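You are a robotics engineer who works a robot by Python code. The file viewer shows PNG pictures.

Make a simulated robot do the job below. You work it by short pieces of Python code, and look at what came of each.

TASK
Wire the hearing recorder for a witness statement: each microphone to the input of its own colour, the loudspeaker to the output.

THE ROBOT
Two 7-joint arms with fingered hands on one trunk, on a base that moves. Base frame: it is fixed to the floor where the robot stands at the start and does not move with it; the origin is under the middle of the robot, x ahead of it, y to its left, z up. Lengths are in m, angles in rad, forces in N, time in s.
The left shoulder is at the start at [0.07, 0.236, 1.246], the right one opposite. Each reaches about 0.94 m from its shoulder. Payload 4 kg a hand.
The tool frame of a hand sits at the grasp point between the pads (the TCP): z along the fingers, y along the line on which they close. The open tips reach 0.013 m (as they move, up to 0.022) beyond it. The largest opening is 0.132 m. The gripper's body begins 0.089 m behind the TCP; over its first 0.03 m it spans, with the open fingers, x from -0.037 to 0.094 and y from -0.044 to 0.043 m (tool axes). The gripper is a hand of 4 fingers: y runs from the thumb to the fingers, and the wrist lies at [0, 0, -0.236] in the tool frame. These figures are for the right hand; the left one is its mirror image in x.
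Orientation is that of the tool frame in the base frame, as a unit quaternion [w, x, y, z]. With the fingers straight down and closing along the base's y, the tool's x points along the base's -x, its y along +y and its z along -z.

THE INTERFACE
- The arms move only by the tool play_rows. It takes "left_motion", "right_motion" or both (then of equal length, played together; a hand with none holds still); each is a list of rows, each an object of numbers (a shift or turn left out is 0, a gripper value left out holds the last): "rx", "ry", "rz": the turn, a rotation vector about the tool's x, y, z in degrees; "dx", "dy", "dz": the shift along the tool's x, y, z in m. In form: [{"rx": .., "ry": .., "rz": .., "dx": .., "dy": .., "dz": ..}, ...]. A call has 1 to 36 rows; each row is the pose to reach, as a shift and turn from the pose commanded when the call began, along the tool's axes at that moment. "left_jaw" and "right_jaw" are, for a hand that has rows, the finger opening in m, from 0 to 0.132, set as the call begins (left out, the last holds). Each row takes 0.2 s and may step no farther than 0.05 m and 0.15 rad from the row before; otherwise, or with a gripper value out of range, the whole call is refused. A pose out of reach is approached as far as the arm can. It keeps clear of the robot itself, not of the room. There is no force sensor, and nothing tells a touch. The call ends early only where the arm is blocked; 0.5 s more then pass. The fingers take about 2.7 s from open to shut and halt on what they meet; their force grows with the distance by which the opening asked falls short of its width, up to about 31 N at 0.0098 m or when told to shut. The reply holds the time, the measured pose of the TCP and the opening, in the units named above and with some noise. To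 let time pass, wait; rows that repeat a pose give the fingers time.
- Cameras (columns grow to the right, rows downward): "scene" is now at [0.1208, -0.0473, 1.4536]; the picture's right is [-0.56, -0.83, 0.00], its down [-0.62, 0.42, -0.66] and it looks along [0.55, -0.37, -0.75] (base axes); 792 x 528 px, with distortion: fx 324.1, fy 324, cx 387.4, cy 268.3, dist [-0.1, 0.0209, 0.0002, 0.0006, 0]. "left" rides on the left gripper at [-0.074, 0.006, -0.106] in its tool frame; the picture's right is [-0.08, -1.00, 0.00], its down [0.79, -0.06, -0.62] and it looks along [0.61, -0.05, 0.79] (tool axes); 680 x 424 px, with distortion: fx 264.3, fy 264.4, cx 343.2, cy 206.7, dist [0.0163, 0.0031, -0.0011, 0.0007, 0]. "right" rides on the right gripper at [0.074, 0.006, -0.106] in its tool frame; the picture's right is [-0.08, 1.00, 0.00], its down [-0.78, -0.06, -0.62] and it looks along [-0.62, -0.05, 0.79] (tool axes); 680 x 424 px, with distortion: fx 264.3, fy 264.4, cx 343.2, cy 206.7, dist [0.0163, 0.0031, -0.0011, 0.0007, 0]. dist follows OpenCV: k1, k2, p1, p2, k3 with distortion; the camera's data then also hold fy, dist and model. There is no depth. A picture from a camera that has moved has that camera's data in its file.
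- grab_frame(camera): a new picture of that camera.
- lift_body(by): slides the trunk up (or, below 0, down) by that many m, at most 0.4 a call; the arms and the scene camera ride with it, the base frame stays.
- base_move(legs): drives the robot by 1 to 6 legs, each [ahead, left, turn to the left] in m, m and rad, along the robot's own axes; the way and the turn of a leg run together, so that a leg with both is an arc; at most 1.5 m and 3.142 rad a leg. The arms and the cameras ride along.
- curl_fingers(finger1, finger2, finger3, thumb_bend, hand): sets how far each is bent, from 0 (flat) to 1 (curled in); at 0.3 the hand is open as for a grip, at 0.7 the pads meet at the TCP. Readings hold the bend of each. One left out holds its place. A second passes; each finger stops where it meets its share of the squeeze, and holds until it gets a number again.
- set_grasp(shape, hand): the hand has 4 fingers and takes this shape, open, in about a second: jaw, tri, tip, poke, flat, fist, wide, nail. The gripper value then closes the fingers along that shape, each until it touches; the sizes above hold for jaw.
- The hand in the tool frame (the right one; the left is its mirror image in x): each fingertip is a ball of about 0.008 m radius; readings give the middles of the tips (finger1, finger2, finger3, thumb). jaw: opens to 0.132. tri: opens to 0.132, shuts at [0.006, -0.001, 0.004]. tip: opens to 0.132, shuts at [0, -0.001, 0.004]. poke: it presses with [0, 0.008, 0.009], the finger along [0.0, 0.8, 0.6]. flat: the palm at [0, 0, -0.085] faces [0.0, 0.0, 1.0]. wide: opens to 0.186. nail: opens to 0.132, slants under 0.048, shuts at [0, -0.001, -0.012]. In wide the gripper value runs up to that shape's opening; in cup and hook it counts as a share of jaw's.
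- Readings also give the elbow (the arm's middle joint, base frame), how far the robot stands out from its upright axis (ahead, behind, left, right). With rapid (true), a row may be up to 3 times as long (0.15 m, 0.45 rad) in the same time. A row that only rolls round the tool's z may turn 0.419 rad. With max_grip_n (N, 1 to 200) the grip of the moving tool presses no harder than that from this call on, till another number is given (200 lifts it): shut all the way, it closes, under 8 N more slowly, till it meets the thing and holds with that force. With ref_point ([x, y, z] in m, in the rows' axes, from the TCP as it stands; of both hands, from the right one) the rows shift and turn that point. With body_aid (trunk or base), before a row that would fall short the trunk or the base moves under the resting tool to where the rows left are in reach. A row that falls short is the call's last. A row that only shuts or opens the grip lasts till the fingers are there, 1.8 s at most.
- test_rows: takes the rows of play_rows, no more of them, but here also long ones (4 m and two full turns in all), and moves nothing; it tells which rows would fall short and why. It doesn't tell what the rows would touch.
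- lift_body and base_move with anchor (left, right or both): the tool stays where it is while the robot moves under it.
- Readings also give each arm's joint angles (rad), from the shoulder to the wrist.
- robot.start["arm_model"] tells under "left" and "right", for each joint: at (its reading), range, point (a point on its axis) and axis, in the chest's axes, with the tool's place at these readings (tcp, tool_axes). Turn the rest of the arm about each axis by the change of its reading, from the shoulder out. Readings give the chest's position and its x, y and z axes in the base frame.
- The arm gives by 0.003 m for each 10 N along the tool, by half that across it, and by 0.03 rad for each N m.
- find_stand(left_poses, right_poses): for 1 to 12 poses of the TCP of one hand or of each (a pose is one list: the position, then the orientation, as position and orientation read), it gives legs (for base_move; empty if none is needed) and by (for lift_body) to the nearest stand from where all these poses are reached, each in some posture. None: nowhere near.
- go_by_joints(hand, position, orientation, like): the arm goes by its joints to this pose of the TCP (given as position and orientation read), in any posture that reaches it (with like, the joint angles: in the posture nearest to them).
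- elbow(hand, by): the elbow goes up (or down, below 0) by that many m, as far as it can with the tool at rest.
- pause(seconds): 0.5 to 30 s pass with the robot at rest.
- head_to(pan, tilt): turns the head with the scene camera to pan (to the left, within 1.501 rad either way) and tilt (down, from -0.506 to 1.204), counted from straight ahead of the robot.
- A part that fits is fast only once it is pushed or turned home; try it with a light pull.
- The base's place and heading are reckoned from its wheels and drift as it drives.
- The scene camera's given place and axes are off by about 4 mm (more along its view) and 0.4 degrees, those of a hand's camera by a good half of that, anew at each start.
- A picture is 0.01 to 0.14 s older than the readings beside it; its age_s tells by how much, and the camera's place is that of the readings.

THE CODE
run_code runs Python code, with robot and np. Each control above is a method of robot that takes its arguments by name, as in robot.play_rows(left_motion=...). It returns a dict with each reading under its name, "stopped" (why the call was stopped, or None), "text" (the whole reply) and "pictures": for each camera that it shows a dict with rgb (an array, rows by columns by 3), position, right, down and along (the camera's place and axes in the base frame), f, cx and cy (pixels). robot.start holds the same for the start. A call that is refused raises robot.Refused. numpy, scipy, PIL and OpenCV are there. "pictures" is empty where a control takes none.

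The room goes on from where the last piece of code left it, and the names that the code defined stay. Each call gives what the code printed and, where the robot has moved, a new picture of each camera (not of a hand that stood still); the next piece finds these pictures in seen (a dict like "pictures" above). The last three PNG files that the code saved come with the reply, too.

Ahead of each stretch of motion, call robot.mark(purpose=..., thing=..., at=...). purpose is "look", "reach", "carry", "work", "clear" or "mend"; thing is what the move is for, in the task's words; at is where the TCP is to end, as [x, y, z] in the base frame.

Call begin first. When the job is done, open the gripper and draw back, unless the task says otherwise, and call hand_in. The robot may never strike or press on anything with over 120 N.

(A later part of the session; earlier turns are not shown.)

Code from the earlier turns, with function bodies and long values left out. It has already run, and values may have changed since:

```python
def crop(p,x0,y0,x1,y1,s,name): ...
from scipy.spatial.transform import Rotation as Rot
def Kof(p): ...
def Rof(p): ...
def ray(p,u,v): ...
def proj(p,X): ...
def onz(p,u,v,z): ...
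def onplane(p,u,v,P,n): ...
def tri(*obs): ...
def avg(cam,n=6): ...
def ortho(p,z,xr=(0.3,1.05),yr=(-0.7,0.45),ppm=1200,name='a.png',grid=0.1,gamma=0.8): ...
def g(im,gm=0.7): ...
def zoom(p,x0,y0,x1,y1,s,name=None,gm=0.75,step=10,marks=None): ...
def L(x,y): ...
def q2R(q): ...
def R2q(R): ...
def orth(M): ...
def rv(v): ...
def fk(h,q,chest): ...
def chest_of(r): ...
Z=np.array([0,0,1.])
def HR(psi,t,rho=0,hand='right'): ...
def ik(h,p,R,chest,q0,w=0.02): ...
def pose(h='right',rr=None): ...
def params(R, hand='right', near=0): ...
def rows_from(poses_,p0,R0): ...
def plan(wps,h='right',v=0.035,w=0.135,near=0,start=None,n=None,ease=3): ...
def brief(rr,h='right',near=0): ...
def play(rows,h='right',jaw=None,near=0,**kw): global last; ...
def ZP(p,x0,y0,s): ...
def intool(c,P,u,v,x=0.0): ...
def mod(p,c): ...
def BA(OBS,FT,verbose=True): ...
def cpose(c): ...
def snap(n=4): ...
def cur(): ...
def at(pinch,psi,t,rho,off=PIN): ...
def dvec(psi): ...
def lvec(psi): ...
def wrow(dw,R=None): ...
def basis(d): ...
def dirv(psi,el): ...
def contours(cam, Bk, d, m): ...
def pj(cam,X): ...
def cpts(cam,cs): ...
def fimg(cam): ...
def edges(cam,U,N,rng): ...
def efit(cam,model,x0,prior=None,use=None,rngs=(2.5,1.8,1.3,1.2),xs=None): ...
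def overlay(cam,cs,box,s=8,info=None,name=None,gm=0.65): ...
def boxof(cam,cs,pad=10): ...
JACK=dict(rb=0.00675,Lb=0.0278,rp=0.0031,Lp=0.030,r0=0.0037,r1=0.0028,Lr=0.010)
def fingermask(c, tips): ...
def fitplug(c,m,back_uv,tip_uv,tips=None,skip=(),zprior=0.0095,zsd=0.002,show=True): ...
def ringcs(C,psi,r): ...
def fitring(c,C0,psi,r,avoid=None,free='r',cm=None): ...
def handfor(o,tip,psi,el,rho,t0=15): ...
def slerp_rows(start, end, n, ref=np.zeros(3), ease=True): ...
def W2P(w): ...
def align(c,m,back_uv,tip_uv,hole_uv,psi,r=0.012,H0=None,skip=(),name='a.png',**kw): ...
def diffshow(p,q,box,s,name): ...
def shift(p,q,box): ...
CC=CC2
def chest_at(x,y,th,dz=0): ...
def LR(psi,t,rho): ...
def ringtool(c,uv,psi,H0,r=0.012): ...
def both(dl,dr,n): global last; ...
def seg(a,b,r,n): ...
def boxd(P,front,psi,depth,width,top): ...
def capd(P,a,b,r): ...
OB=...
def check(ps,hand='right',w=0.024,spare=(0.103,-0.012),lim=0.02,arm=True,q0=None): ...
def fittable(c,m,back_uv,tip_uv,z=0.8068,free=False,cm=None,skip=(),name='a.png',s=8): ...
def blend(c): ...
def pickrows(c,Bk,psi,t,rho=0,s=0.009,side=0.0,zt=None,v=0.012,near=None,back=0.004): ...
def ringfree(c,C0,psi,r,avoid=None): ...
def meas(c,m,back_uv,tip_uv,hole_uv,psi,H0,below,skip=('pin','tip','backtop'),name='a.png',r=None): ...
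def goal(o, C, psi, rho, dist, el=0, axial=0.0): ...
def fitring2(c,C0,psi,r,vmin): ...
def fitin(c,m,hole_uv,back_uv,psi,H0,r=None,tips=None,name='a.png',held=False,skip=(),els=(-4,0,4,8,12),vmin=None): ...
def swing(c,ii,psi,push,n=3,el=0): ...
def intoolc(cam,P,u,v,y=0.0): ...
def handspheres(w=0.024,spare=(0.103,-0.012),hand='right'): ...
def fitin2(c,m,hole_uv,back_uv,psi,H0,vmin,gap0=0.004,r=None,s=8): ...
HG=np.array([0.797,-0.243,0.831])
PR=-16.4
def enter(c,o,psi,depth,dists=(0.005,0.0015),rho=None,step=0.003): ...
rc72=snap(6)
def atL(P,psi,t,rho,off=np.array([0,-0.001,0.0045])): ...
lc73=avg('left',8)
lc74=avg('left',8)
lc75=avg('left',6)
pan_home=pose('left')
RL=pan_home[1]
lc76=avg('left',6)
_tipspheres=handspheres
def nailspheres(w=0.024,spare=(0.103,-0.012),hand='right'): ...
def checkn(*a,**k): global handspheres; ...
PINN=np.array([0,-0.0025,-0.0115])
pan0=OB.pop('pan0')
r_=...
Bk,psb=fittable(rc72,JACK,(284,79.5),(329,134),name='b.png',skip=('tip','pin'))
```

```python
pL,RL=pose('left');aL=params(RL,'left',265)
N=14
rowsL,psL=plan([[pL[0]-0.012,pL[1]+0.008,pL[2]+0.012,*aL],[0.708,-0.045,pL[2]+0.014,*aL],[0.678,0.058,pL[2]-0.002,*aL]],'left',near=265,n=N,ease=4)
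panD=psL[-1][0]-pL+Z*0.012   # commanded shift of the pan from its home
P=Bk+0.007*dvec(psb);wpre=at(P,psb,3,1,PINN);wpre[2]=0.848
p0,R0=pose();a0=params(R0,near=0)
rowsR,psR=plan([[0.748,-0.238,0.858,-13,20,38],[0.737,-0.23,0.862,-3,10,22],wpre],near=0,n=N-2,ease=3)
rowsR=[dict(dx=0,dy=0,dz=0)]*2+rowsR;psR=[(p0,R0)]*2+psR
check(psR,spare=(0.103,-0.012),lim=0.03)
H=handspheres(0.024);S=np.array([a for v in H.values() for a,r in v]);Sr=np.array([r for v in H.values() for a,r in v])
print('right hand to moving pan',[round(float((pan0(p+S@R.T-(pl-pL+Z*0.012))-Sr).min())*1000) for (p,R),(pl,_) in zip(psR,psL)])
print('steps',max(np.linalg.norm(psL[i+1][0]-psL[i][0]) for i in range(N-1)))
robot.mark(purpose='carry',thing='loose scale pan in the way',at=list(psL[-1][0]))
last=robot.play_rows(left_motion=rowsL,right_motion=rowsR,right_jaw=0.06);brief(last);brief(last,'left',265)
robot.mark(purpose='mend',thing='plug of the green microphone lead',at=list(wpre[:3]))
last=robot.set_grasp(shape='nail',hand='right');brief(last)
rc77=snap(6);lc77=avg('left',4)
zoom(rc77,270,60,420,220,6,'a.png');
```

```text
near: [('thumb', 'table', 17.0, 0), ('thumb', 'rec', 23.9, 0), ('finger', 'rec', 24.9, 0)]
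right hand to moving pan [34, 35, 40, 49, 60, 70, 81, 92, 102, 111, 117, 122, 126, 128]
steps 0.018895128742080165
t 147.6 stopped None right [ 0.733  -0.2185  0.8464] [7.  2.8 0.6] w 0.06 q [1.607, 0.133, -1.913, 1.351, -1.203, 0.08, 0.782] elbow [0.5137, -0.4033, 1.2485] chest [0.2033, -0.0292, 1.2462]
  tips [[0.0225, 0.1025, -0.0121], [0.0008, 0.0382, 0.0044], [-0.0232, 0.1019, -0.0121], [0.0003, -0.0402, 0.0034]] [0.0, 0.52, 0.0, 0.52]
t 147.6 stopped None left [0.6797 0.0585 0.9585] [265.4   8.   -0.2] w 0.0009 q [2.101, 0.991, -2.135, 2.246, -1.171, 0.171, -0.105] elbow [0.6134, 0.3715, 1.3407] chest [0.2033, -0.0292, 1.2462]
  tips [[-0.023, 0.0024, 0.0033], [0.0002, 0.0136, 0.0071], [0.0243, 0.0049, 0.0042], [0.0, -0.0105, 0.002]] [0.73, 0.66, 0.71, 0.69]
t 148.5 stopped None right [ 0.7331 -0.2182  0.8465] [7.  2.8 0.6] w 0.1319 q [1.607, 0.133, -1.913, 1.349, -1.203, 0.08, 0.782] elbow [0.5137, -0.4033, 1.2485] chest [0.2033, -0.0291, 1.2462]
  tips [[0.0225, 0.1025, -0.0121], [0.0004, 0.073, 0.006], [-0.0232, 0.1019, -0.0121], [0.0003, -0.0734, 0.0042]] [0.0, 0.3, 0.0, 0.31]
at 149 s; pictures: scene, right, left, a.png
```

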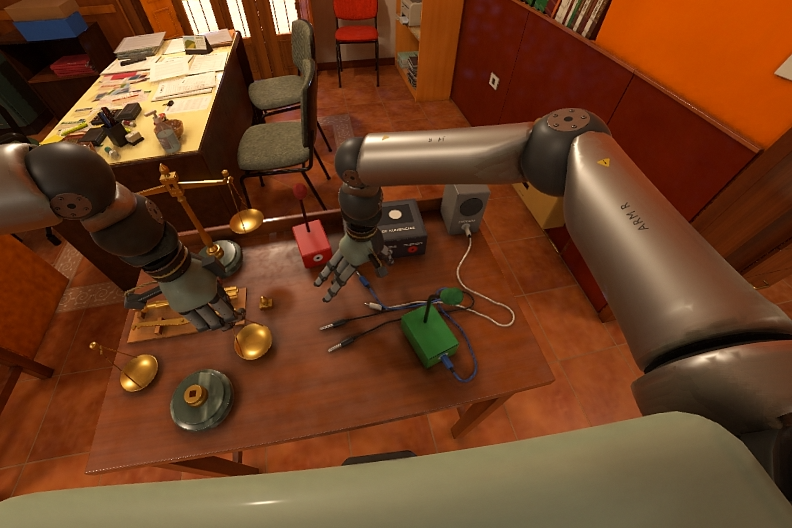

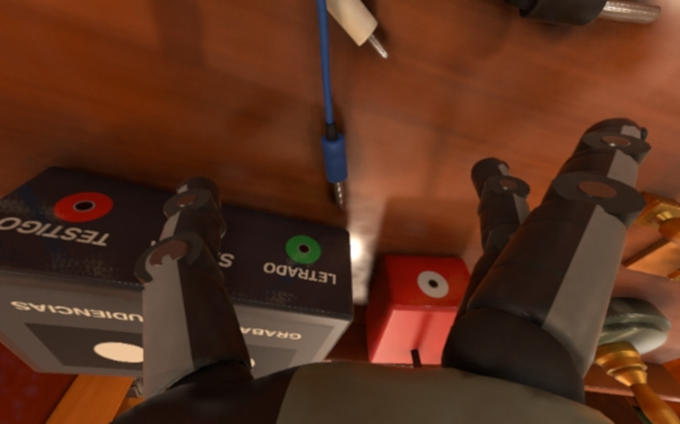

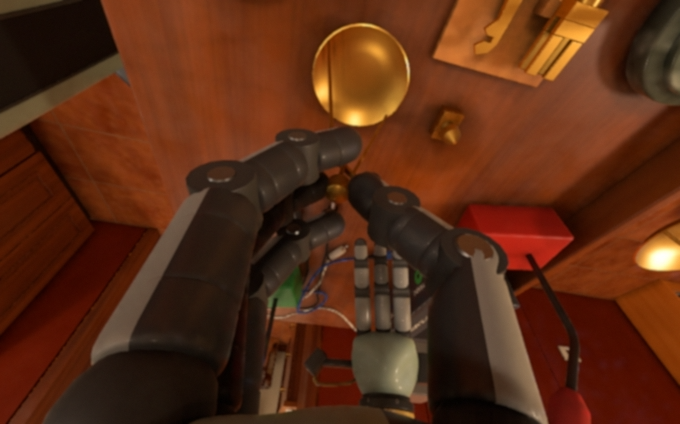

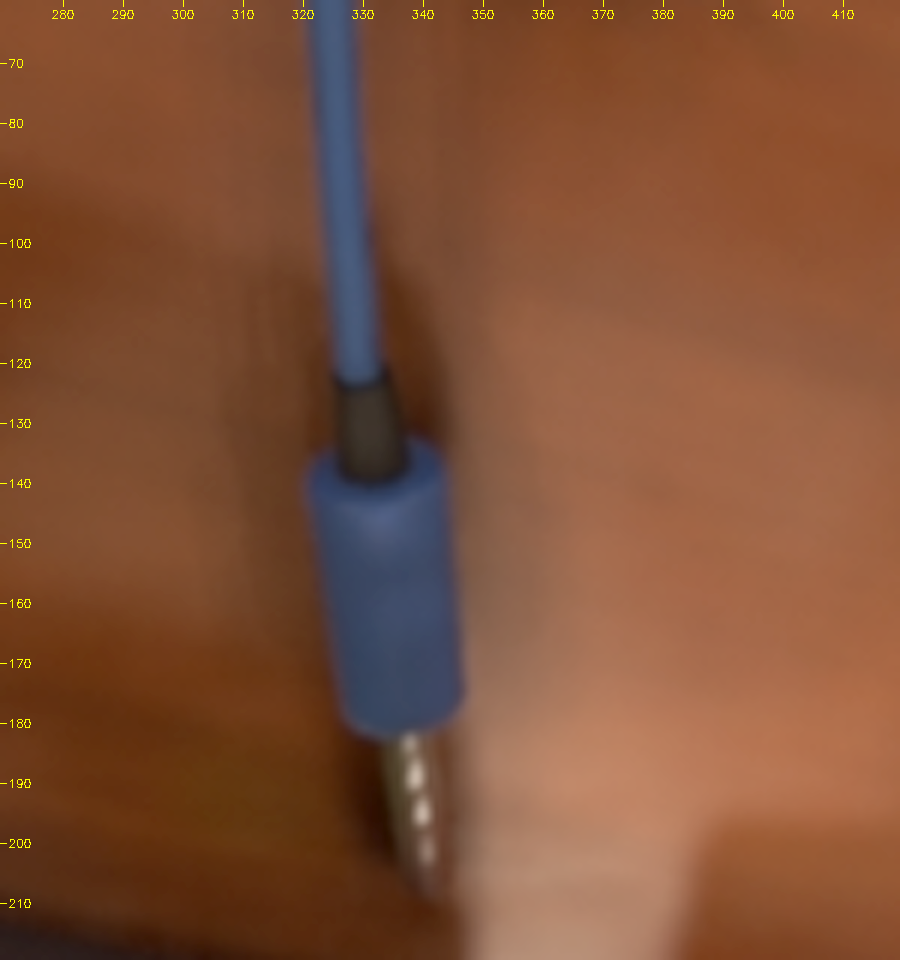

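```python
Bk,psb=fittable(rc77,JACK,(332,138),(340,207),name='b.png',skip=('tip',))
P=Bk+0.008*dvec(psb);w1=at(P,psb,3,1.0,PINN);w1[2]=0.798
p0,R0=rc77['tool'];print(p0,np.round(w1,4))
R1=HR(*w1[3:]);zs=list(np.linspace(p0[2],0.823,11)[1:])+[0.817,0.810,0.804,0.800,0.798]
ps=[]
for i,z in enumerate(zs):
    s=min(1,(i+1)/6);q=p0*(1-s)+np.array(w1[:3])*s;q[2]=z
    ps.append((q,R0@rv(Rot.from_matrix(R0.T@R1).as_rotvec()*s)))
checkn(ps[-1:],w=0.024,lim=0.03)
robot.mark(purpose='mend',thing='plug of the green microphone lead',at=list(w1[:3]))
play(rows_from(ps,p0,R0),jaw=0.024,near=0)
rc78=snap(6);print(last['chest axes'],rc78['tool'][0])
zoom(rc78,270,140,410,270,7,'a.png');
```

```text
back [ 0.7243 -0.2233] heading 7.6
[ 0.7324 -0.218   0.8459] [ 0.7324 -0.2195  0.798   7.5529  3.      1.    ]
  near: [('thumb', 'table', -0.6, 0), ('spare', 'table', 0.1, 0), ('finger', 'table', 1.0, 0)]
t 151.9 stopped None right [ 0.7342 -0.2196  0.7993] [7.5 2.9 1.2] w 0.0244 q [1.524, 0.113, -1.95, 1.279, -1.134, 0.04, 0.73] elbow [0.5111, -0.3958, 1.2192] chest [0.2033, -0.0291, 1.2462]
  tips [[0.0234, 0.1032, -0.0134], [-0.0001, 0.0202, -0.0103], [-0.0224, 0.0991, -0.0092], [0.0, -0.0215, -0.0139]] [0.0, 0.68, 0.03, 0.52]
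  > right joints allow a turn about the tool's z of: [2.443, -4.014]
[[0.9456, -0.3254, -0.0038], [0.3254, 0.9456, -0.0012], [0.004, 0.0, 1.0]] [ 0.7331 -0.219   0.7988]
at 152 s; pictures: scene, right, b.png, a.png
```

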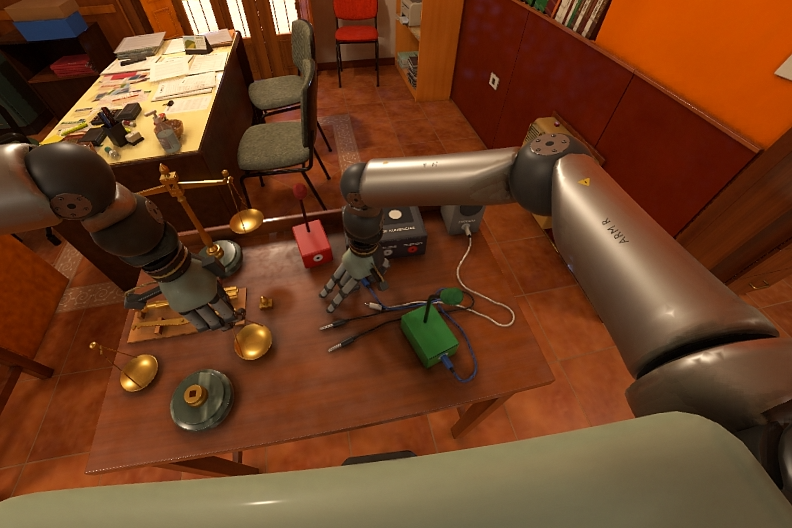

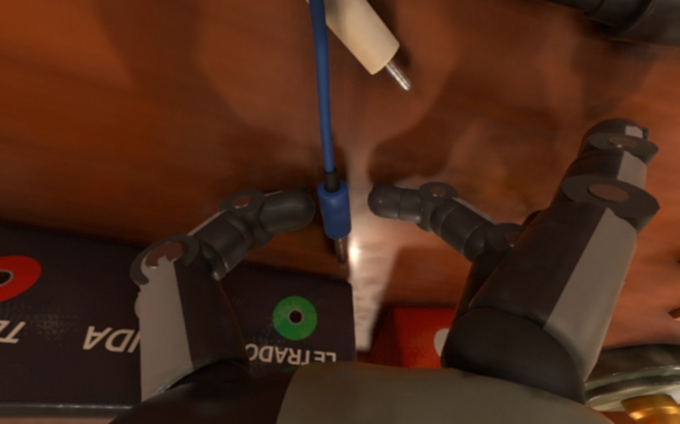

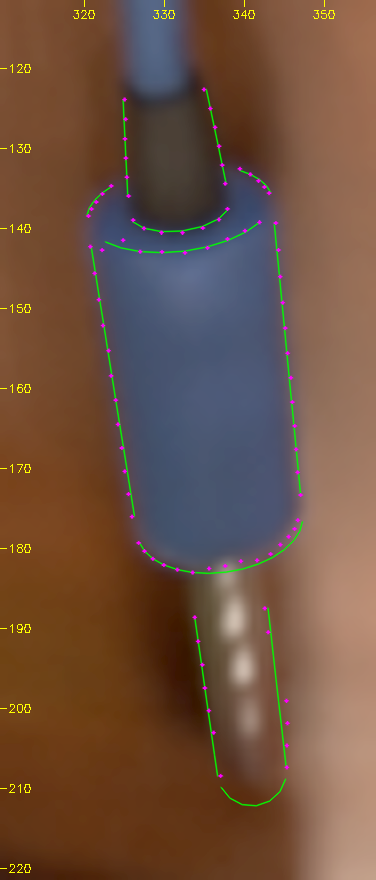

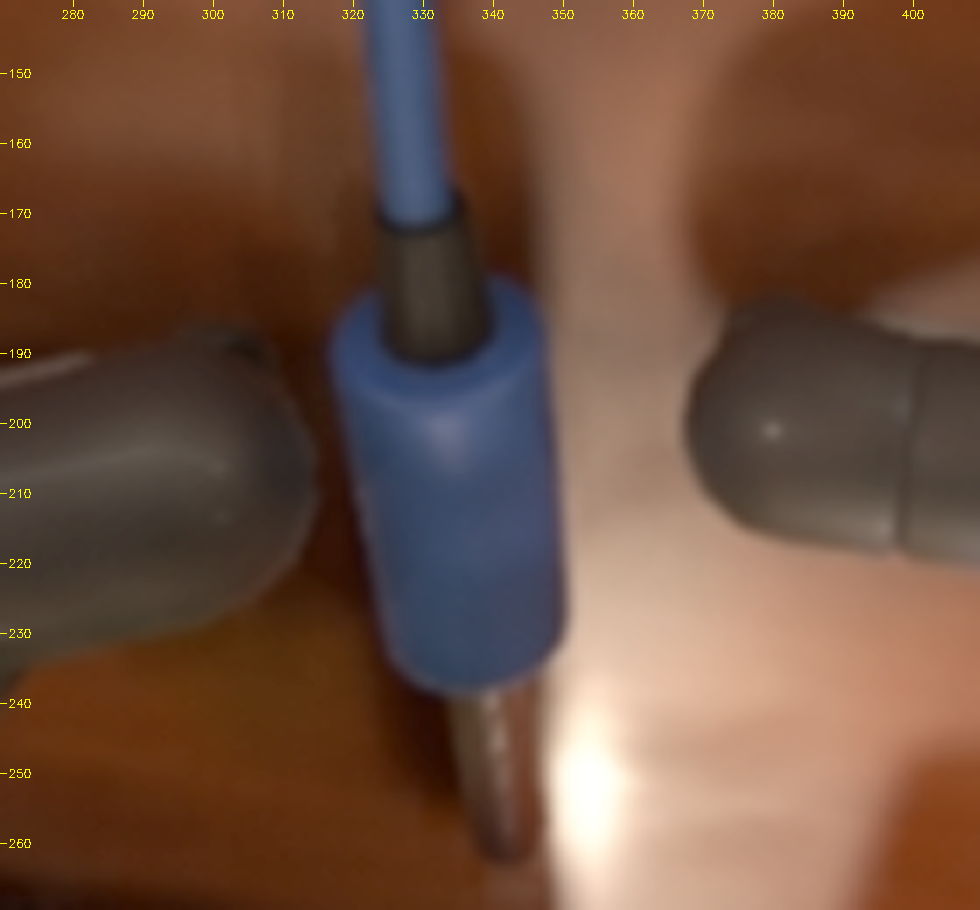

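```python
r_=wrow(-lvec(psb)*0.001-Z*0.0002)
play([r_,r_,r_],jaw=0.0,near=0,max_grip_n=5)
rc79=snap(6);print(last['chest axes'],rc79['tool'][0])
diffshow(rc78,rc79,(295,160,385,270),7,'a.png')
o79=fitplug(rc79,JACK,(335,189),(342,259),zprior=0.0045+0.003,zsd=0.01,skip=('tip',));print(o79['Bk'])
overlay(mod(rc79,CC),o79['cs'],(305,160,370,270),7,o79['info'],'b.png');
```

```text
t 153.0 stopped None right [ 0.734  -0.2208  0.7985] [7.5 2.9 1.1] w 0.0088 q [1.524, 0.117, -1.951, 1.279, -1.133, 0.04, 0.726] elbow [0.5148, -0.3971, 1.2198] chest [0.2033, -0.0291, 1.2462]
  tips [[0.0228, 0.1031, -0.0123], [-0.0006, 0.0116, -0.0099], [-0.0233, 0.1019, -0.0125], [0.0008, -0.0157, -0.0124]] [0.01, 0.73, 0.01, 0.56]
  > right joints allow a turn about the tool's z of: [2.443, -4.014]
[[0.9456, -0.3254, -0.0037], [0.3254, 0.9456, -0.0012], [0.0039, 0.0, 1.0]] [ 0.7331 -0.2199  0.7992]
init [ 6.7697 -2.1164 -8.8553] [-1.4  6.2] | fit [  9.6091  -1.5116 -12.239 ] [-1.2  8.6] sd [0.28 0.05 0.43] [0.1  0.41] below,along [0.3415 9.5745]
 tip [ 0.7804 -0.2167  0.8051] heading 6.3 elev -5.7
[ 0.7232 -0.223   0.8109]
at 153 s; pictures: scene, right, a.png, b.png
```

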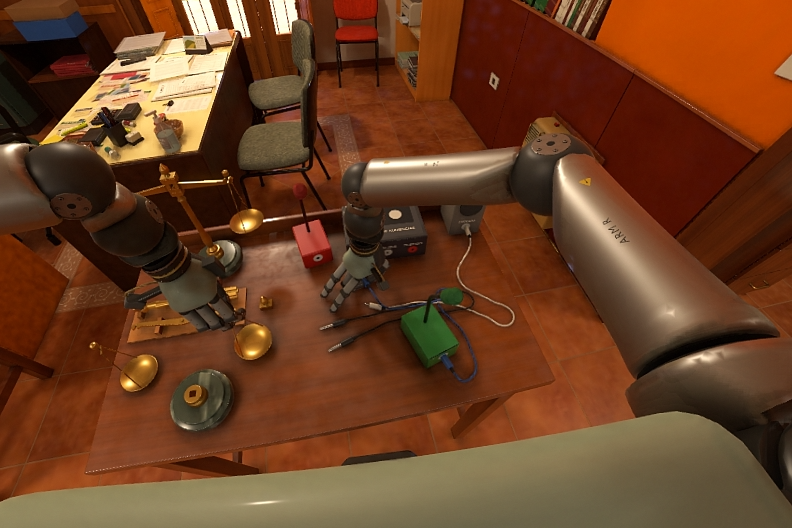

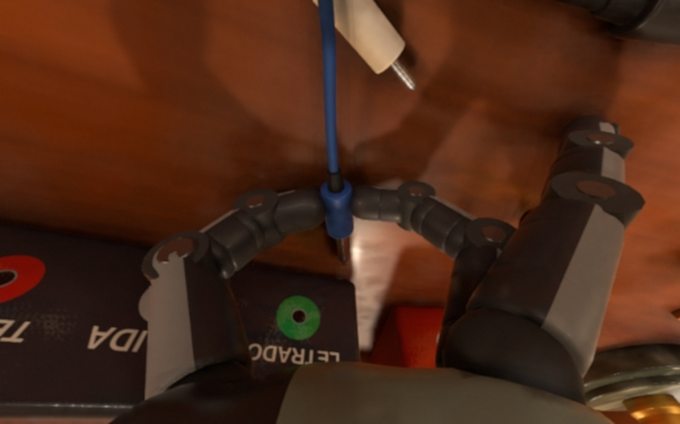

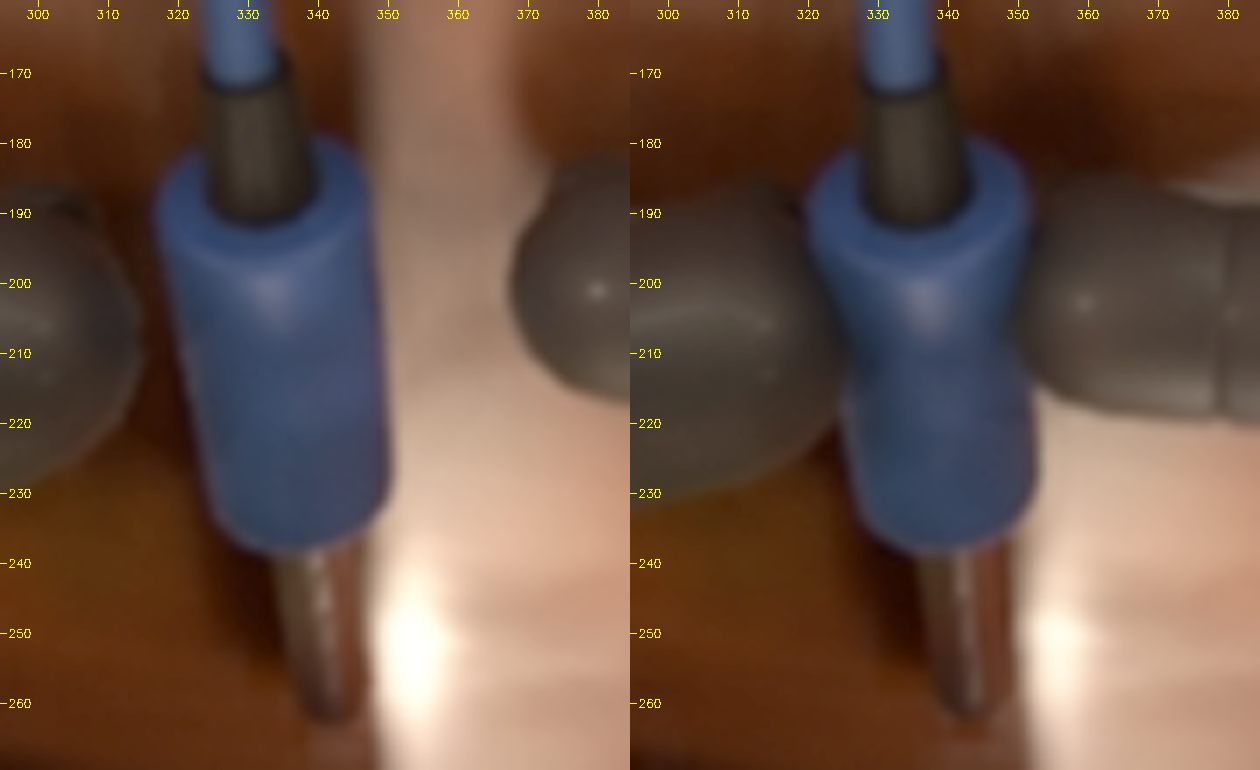

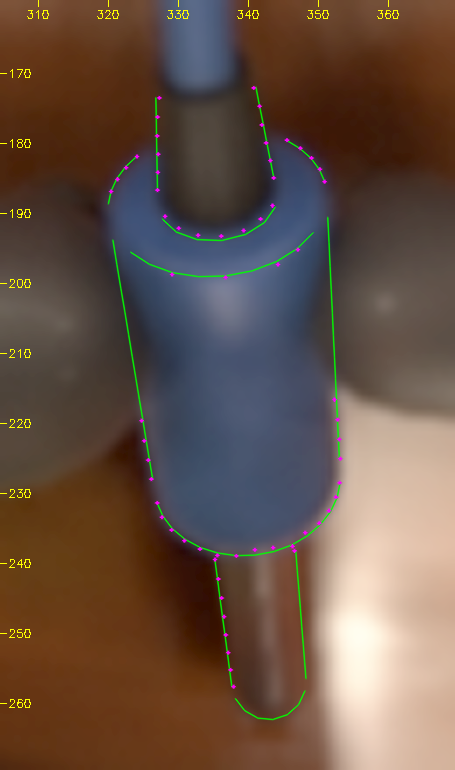

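```python
HG=np.array([0.7968,-0.2418,0.832])
w,v=goal(o79,HG,PR,15,0.012);print(np.round(w,4),v)
p0,R0=rc79['tool'];a0=params(R0,near=0)
rows0=[(p0+Z*z,R0) for z in (0.001,0.003,0.007)]
rows1,ps=plan([[p0[0]+0.002,p0[1]-0.003,p0[2]+0.022,a0[0]-6,a0[1]+1.5,a0[2]+4],w],near=0,v=0.009,w=0.075,start=rows0[-1],ease=2)
ps=rows0+ps;print(len(ps));checkn(ps[2:],w=0.011,lim=0.02)
tips=np.array([p+R@o79['tipt'] for p,R in ps]);print('pin to recorder',OB['rec'](tips).round(4))
robot.mark(purpose='carry',thing='plug of the green microphone lead',at=list(w[:3]))
play(rows_from(ps,p0,R0),near=0)
rc80=snap(6);print(pj(mod(rc80,CC),HG))
zoom(rc80,295,160,385,290,7,'a.png');
```

```text
[  0.7464  -0.2235   0.8285 -15.1385   8.9048  15.    ] [ 0.8359 -0.146  -0.529 ]
12
  near: [('thumb', 'table', 7.6, 0), ('spare', 'table', 8.6, 0), ('finger', 'table', 9.1, 0)]
pin to recorder [0.0256 0.0256 0.0256 0.025  0.0237 0.0214 0.0193 0.017  0.0147 0.0123 0.0106 0.0098]
t 156.1 stopped None right [ 0.7468 -0.2251  0.8305] [-14.9   8.9  15. ] w 0.0086 q [1.463, 0.36, -1.775, 1.489, -1.014, -0.089, 1.052] elbow [0.4729, -0.4727, 1.2032] chest [0.2031, -0.0295, 1.2462]
  tips [[0.0233, 0.0832, 0.0008], [0.0001, 0.0106, -0.0105], [-0.0232, 0.083, 0.0017], [0.0004, -0.0147, -0.0133]] [0.21, 0.73, 0.21, 0.56]
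  > right joints allow a turn about the tool's z of: [2.269, -4.538]
[[342.2882 256.7124]]
at 156 s; pictures: scene, right, a.png
```

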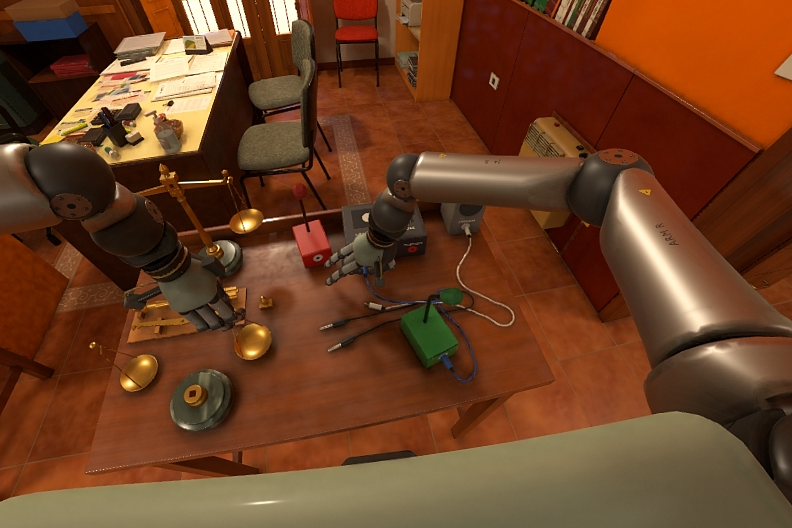

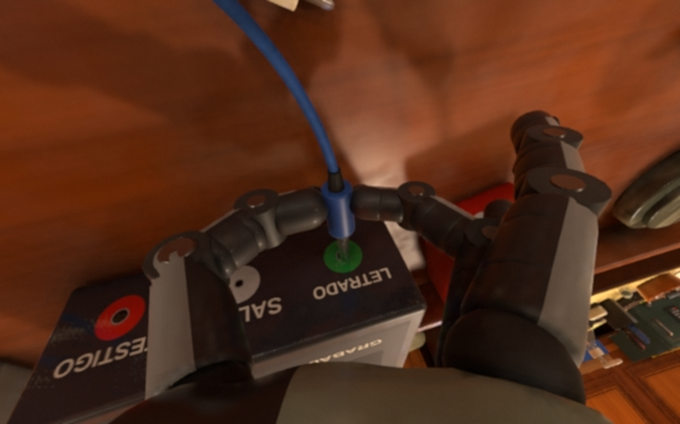

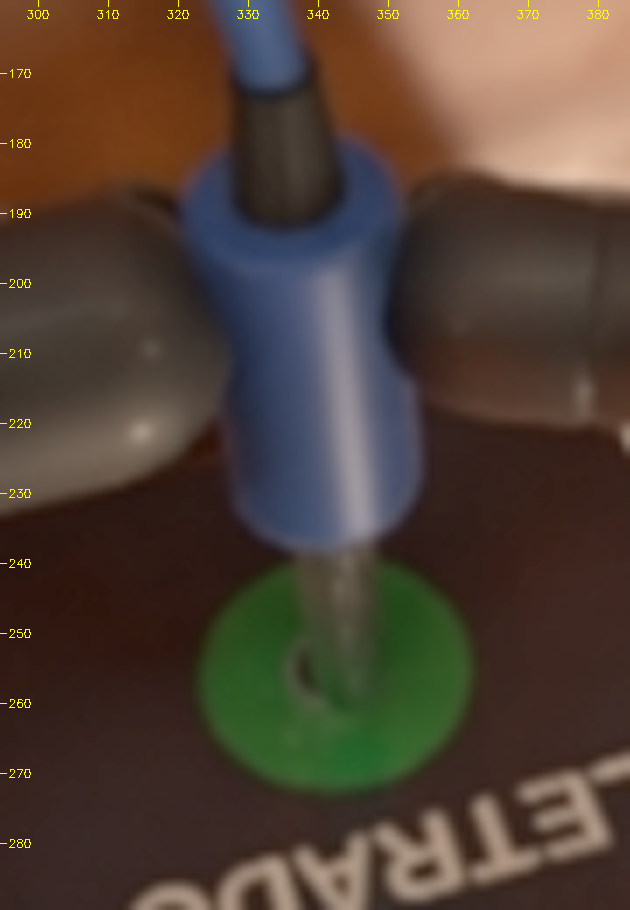

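```python
o80=meas(rc80,JACK,(335.7,188.7),(344.8,256.5),(342.3,256),PR,HG,0.0018,skip=())
rows,ps=enter(rc80,o80,PR,0.009,dists=(0.008,0.0045,0.0015));print(rc80['tool'][0],np.array([p for p,R in ps]));checkn(ps,w=0.011,spare=(0.08,0.003),lim=0.02)
```

```text
init [  8.6184  -1.5599 -11.3722] [-0.1  8.8] | fit [  9.11    -1.4446 -11.4305] [-0.5  8.6] sd [0.1  0.03 0.12] [0.09 0.18] below,along [1.7941 8.6944]
 tip [ 0.7899 -0.2398  0.8385] heading -15.5 elev 0.1
 ring [ 0.7956 -0.2412  0.8316] sd [0.39 0.08 0.24] tip-hole mm: axial -5.9 left -0.3 up 6.9
psi -15.83725100159942
[ 0.7457 -0.2232  0.8293] [[ 0.7479 -0.2236  0.8266]
 [ 0.7508 -0.2241  0.8247]
 [ 0.7533 -0.2246  0.8231]
 [ 0.7555 -0.2251  0.8223]
 [ 0.7579 -0.2258  0.8223]
 [ 0.7603 -0.2265  0.8223]]
  near: [('spare', 'rec', 19.2, 5), ('thumb', 'table', 19.4, 3)]
at 156 s; pictures: a.png
```

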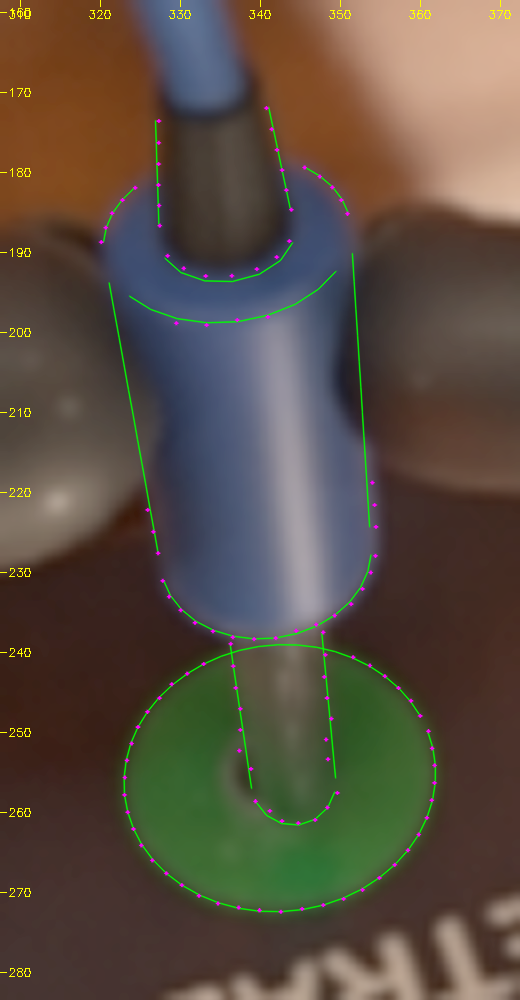

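```python
robot.mark(purpose='carry',thing='plug of the green microphone lead',at=list(ps[-1][0]))
play(rows,near=0)
rc81=snap(6)
diffshow(rc80,rc81,(300,160,380,280),7,'a.png')
print(rc81['tool'][0]-ps[-1][0])
```

```text
t 157.7 stopped None right [ 0.761  -0.2267  0.8222] [-15.8   9.3  14.9] w 0.0086 q [1.452, 0.332, -1.78, 1.421, -1.002, -0.082, 1.031] elbow [0.4776, -0.4609, 1.1973] chest [0.203, -0.0294, 1.2462]
  tips [[0.0233, 0.0832, 0.0008], [0.0001, 0.0106, -0.0105], [-0.0232, 0.083, 0.0017], [0.0004, -0.0147, -0.0133]] [0.21, 0.73, 0.21, 0.56]
  > right joints allow a turn about the tool's z of: [2.269, -4.538]
[-0.0002 -0.0001  0.    ]
at 158 s; pictures: scene, right, a.png
```

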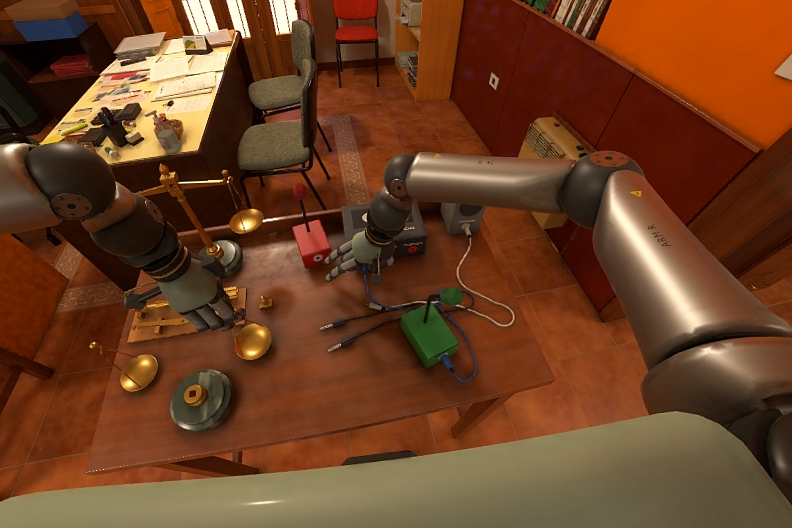

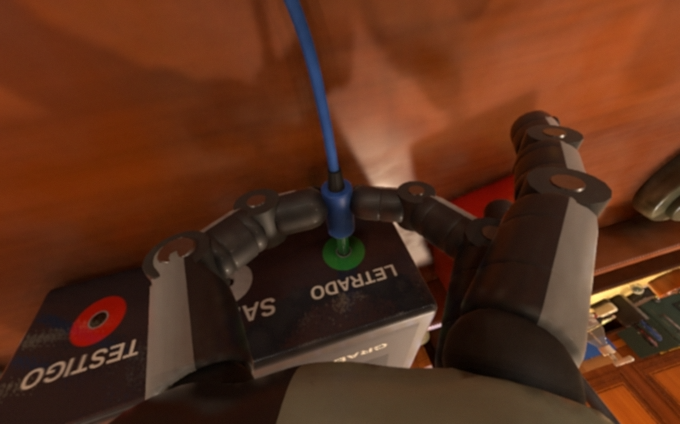

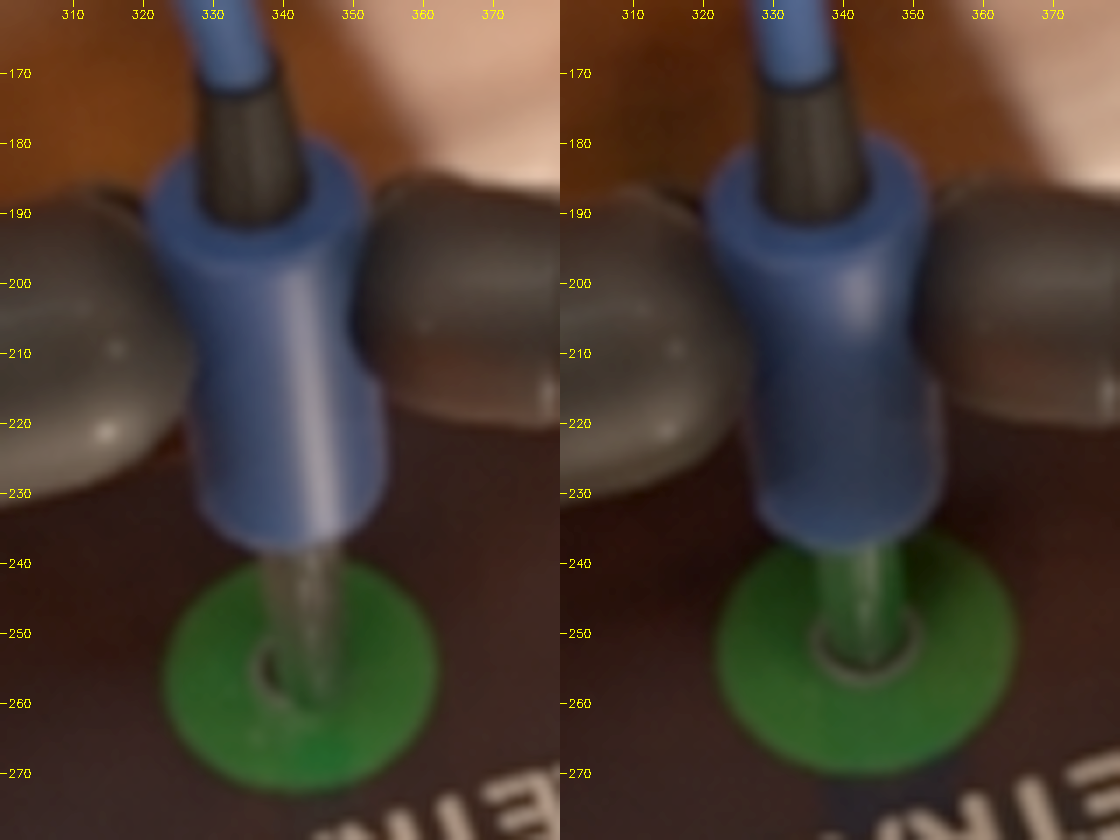

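```python
p0,R0=pose();sc81=avg('scene',6)
robot.mark(purpose='work',thing='plug of the green microphone lead',at=list(p0+dvec(PR)*0.021))
play([wrow(dvec(PR)*d) for d in (0.001,0.003,0.006,0.009,0.012,0.015,0.018)],jaw=0.0,near=0,max_grip_n=25)
print('moved',(pose()[0]-p0)@dvec(PR)*1000,last['chest axes'])
rc82=snap(6);sc82=avg('scene',6)
diffshow(rc81,rc82,(300,160,380,280),7,'a.png')
print('recorder',shift(sc81,sc82,(395,200,428,258)))
```

```text
t 159.3 stopped None right [ 0.7721 -0.2308  0.8223] [-15.7   9.1  14.7] w 0.0073 q [1.45, 0.302, -1.782, 1.347, -1.002, -0.051, 0.995] elbow [0.482, -0.4554, 1.1978] chest [0.1993, -0.029, 1.2443]
  tips [[0.0231, 0.079, 0.0033], [-0.0007, 0.0098, -0.0113], [-0.0229, 0.0786, 0.0035], [0.0003, -0.0138, -0.0136]] [0.25, 0.74, 0.26, 0.9]
  > right joints allow a turn about the tool's z of: [2.269, -4.363]
moved 11.805985090450427 [[0.9455, -0.3256, -0.0015], [0.3256, 0.9455, -0.0006], [0.0016, 0.0001, 1.0]]
recorder [0.01 0.05]
at 159 s; pictures: scene, right, a.png
```

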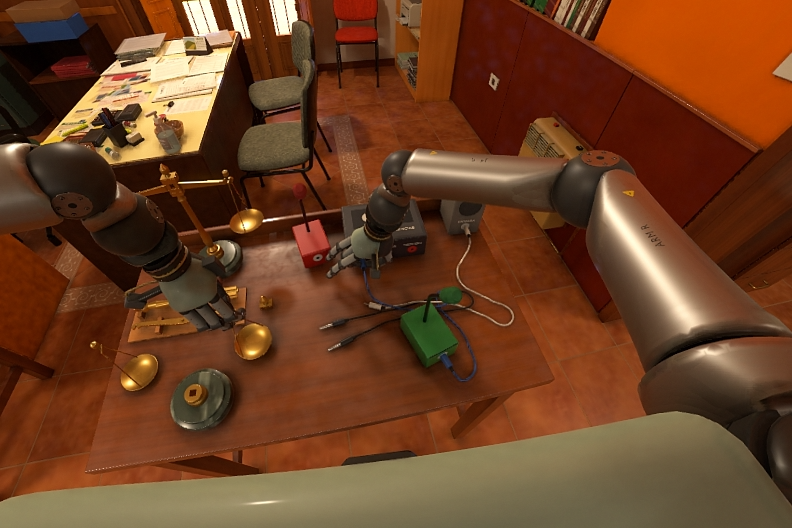

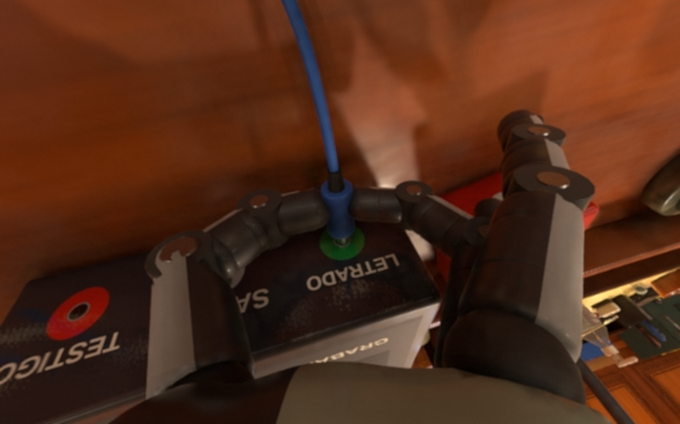

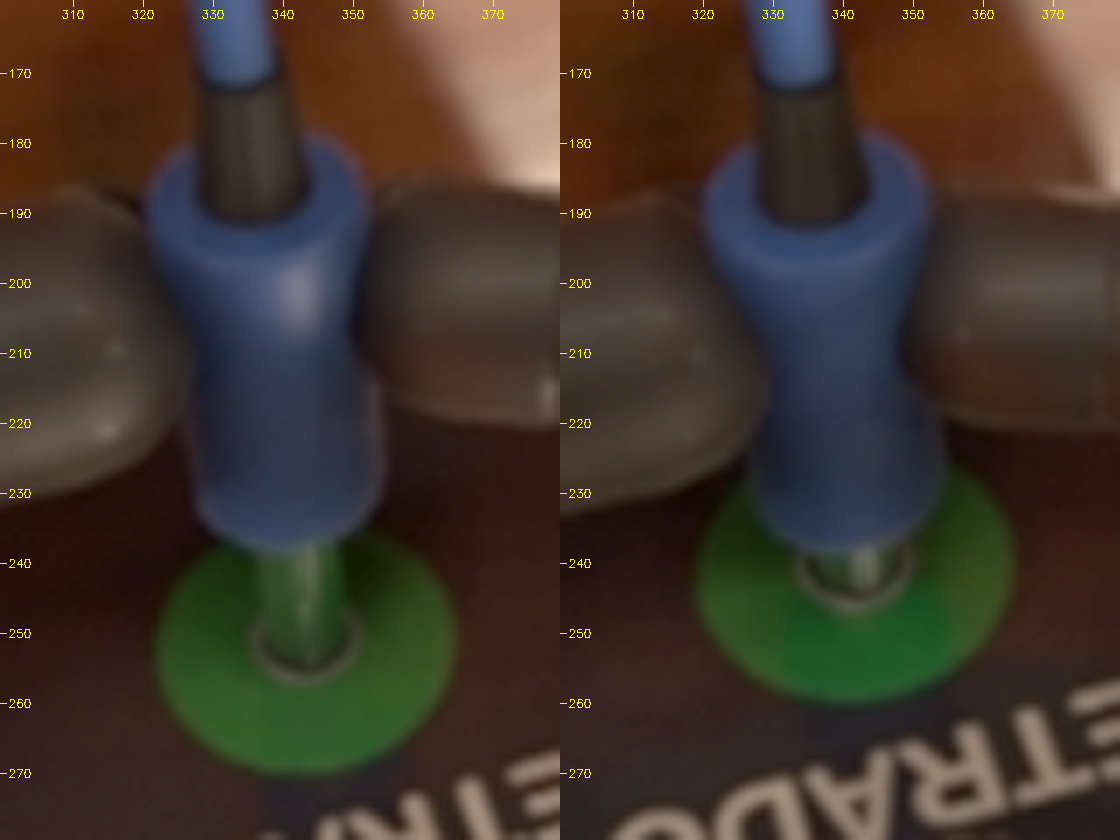

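```python
H=rc82['tool'][0]+dvec(PR)*0.028;H[2]=0.831
o=fitin2(rc82,JACK,(342.3,241),(336,188.5),PR,H,236,gap0=0.009)
p1,R1=pose()
play([wrow(dvec(PR)*d) for d in (0.002,0.004)],near=0)
print('moved',(pose()[0]-p1)@dvec(PR)*1000,'total',(pose()[0]-p0)@dvec(PR)*1000,'of 22',last['chest axes'])
rc83=snap(6);sc83=avg('scene',6)
diffshow(rc82,rc83,(300,160,380,280),7,'a.png')
print('recorder',shift(sc81,sc83,(395,200,428,258)))
```

```text
ring [ 0.7976 -0.2404  0.8315] gap 10.1 mm heading -16.5 elev 1.1 sd [0.0002 0.1082 0.3514]
t 160.1 stopped None right [ 0.7795 -0.232   0.8222] [-15.7   9.2  14.8] w 0.0073 q [1.452, 0.293, -1.782, 1.323, -1.0, -0.042, 0.983] elbow [0.4838, -0.4499, 1.2026] chest [0.2007, -0.0289, 1.2447]
  tips [[0.0231, 0.079, 0.0033], [-0.0007, 0.0098, -0.0113], [-0.0229, 0.0786, 0.0035], [0.0003, -0.0138, -0.0136]] [0.25, 0.74, 0.26, 0.9]
  > right joints allow a turn about the tool's z of: [2.269, -4.363]
moved 7.437733159807842 total 19.243718250258272 of 22 [[0.9456, -0.3253, -0.0021], [0.3253, 0.9456, -0.0008], [0.0023, 0.0, 1.0]]
recorder [0.03 0.03]
at 160 s; pictures: scene, right, a.png
```

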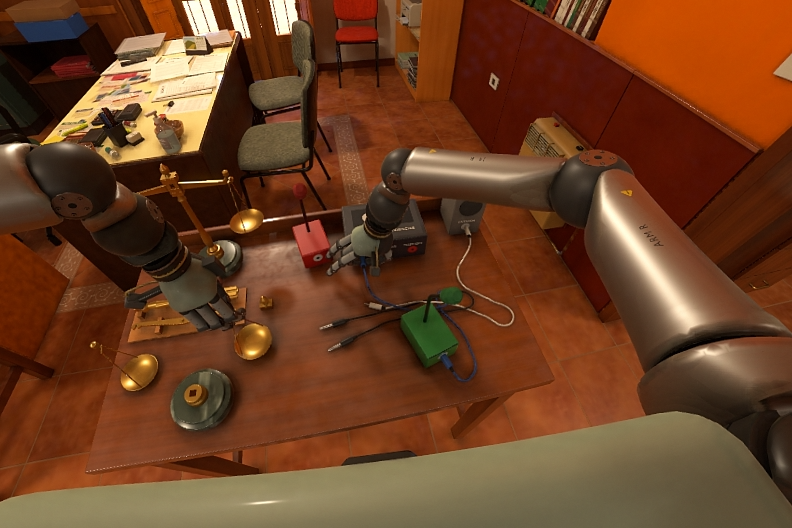

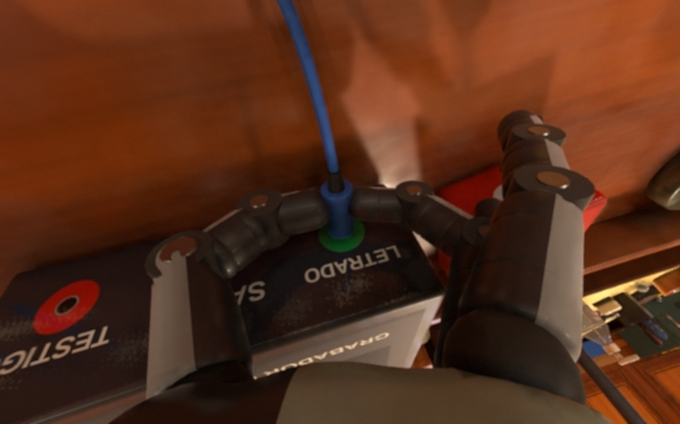

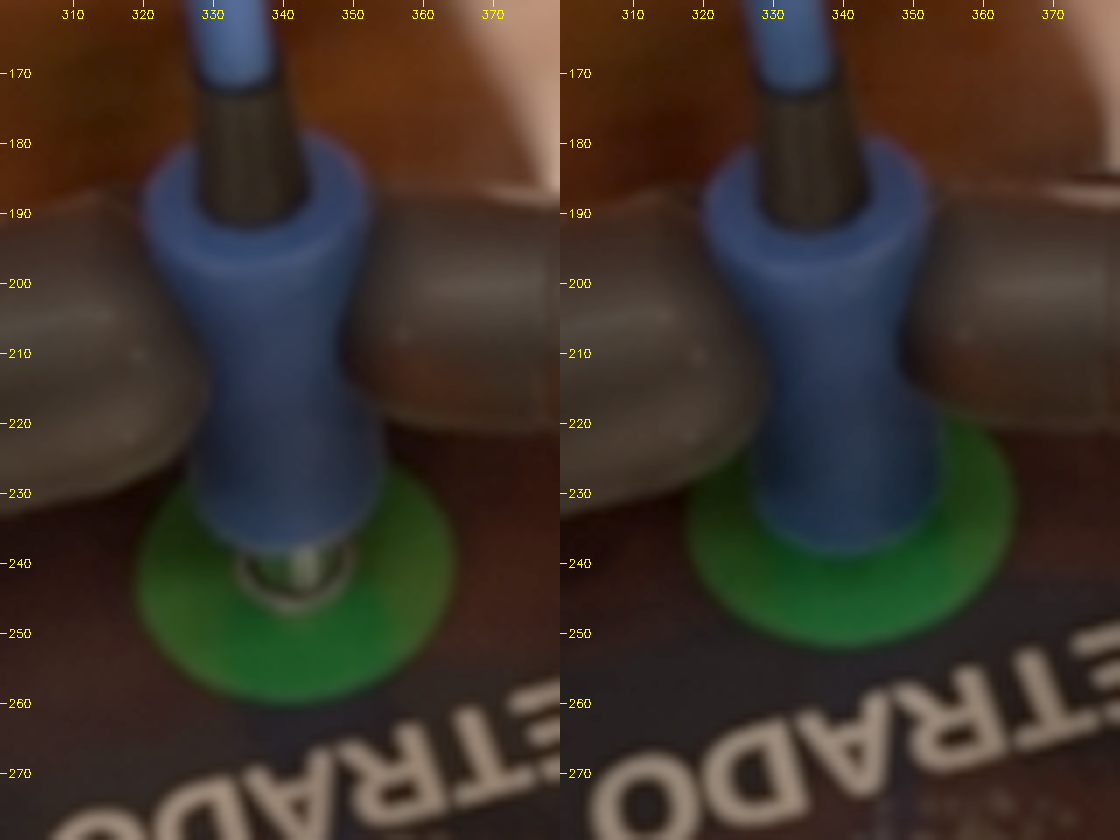

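```python
H=rc83['tool'][0]+dvec(PR)*0.021;H[2]=0.831
o=fitin2(rc83,JACK,(341,233),(336,189),PR,H,230,gap0=0.003)
p1,R1=pose()
play([wrow(dvec(PR)*d) for d in (0.0025,0.005)],near=0)
print('moved',(pose()[0]-p1)@dvec(PR)*1000,'total',(pose()[0]-p0)@dvec(PR)*1000,'of 27',last['chest axes'])
rc84=snap(6);sc84=avg('scene',6)
diffshow(rc83,rc84,(300,160,380,280),7,'a.png')
print('recorder',shift(sc81,sc84,(395,200,428,258)))
```

```text
ring [ 0.7969 -0.2405  0.8315] gap 2.3 mm heading -17.2 elev 3.9 sd [0.0001 0.1428 0.2714]
t 160.6 stopped None right [ 0.7817 -0.2331  0.8221] [-15.6   9.1  14.7] w 0.0073 q [1.452, 0.286, -1.782, 1.304, -1.002, -0.031, 0.972] elbow [0.4848, -0.4487, 1.2024] chest [0.2006, -0.0288, 1.2448]
  tips [[0.0231, 0.079, 0.0033], [-0.0007, 0.0098, -0.0113], [-0.0229, 0.0786, 0.0035], [0.0003, -0.0138, -0.0136]] [0.25, 0.74, 0.26, 0.9]
  > right joints allow a turn about the tool's z of: [2.443, -4.363]
moved 2.4210663465152686 total 21.66478459677354 of 27 [[0.9456, -0.3254, -0.002], [0.3254, 0.9456, -0.0009], [0.0021, 0.0002, 1.0]]
recorder [0.02 0.02]
at 161 s; pictures: scene, right, a.png
```

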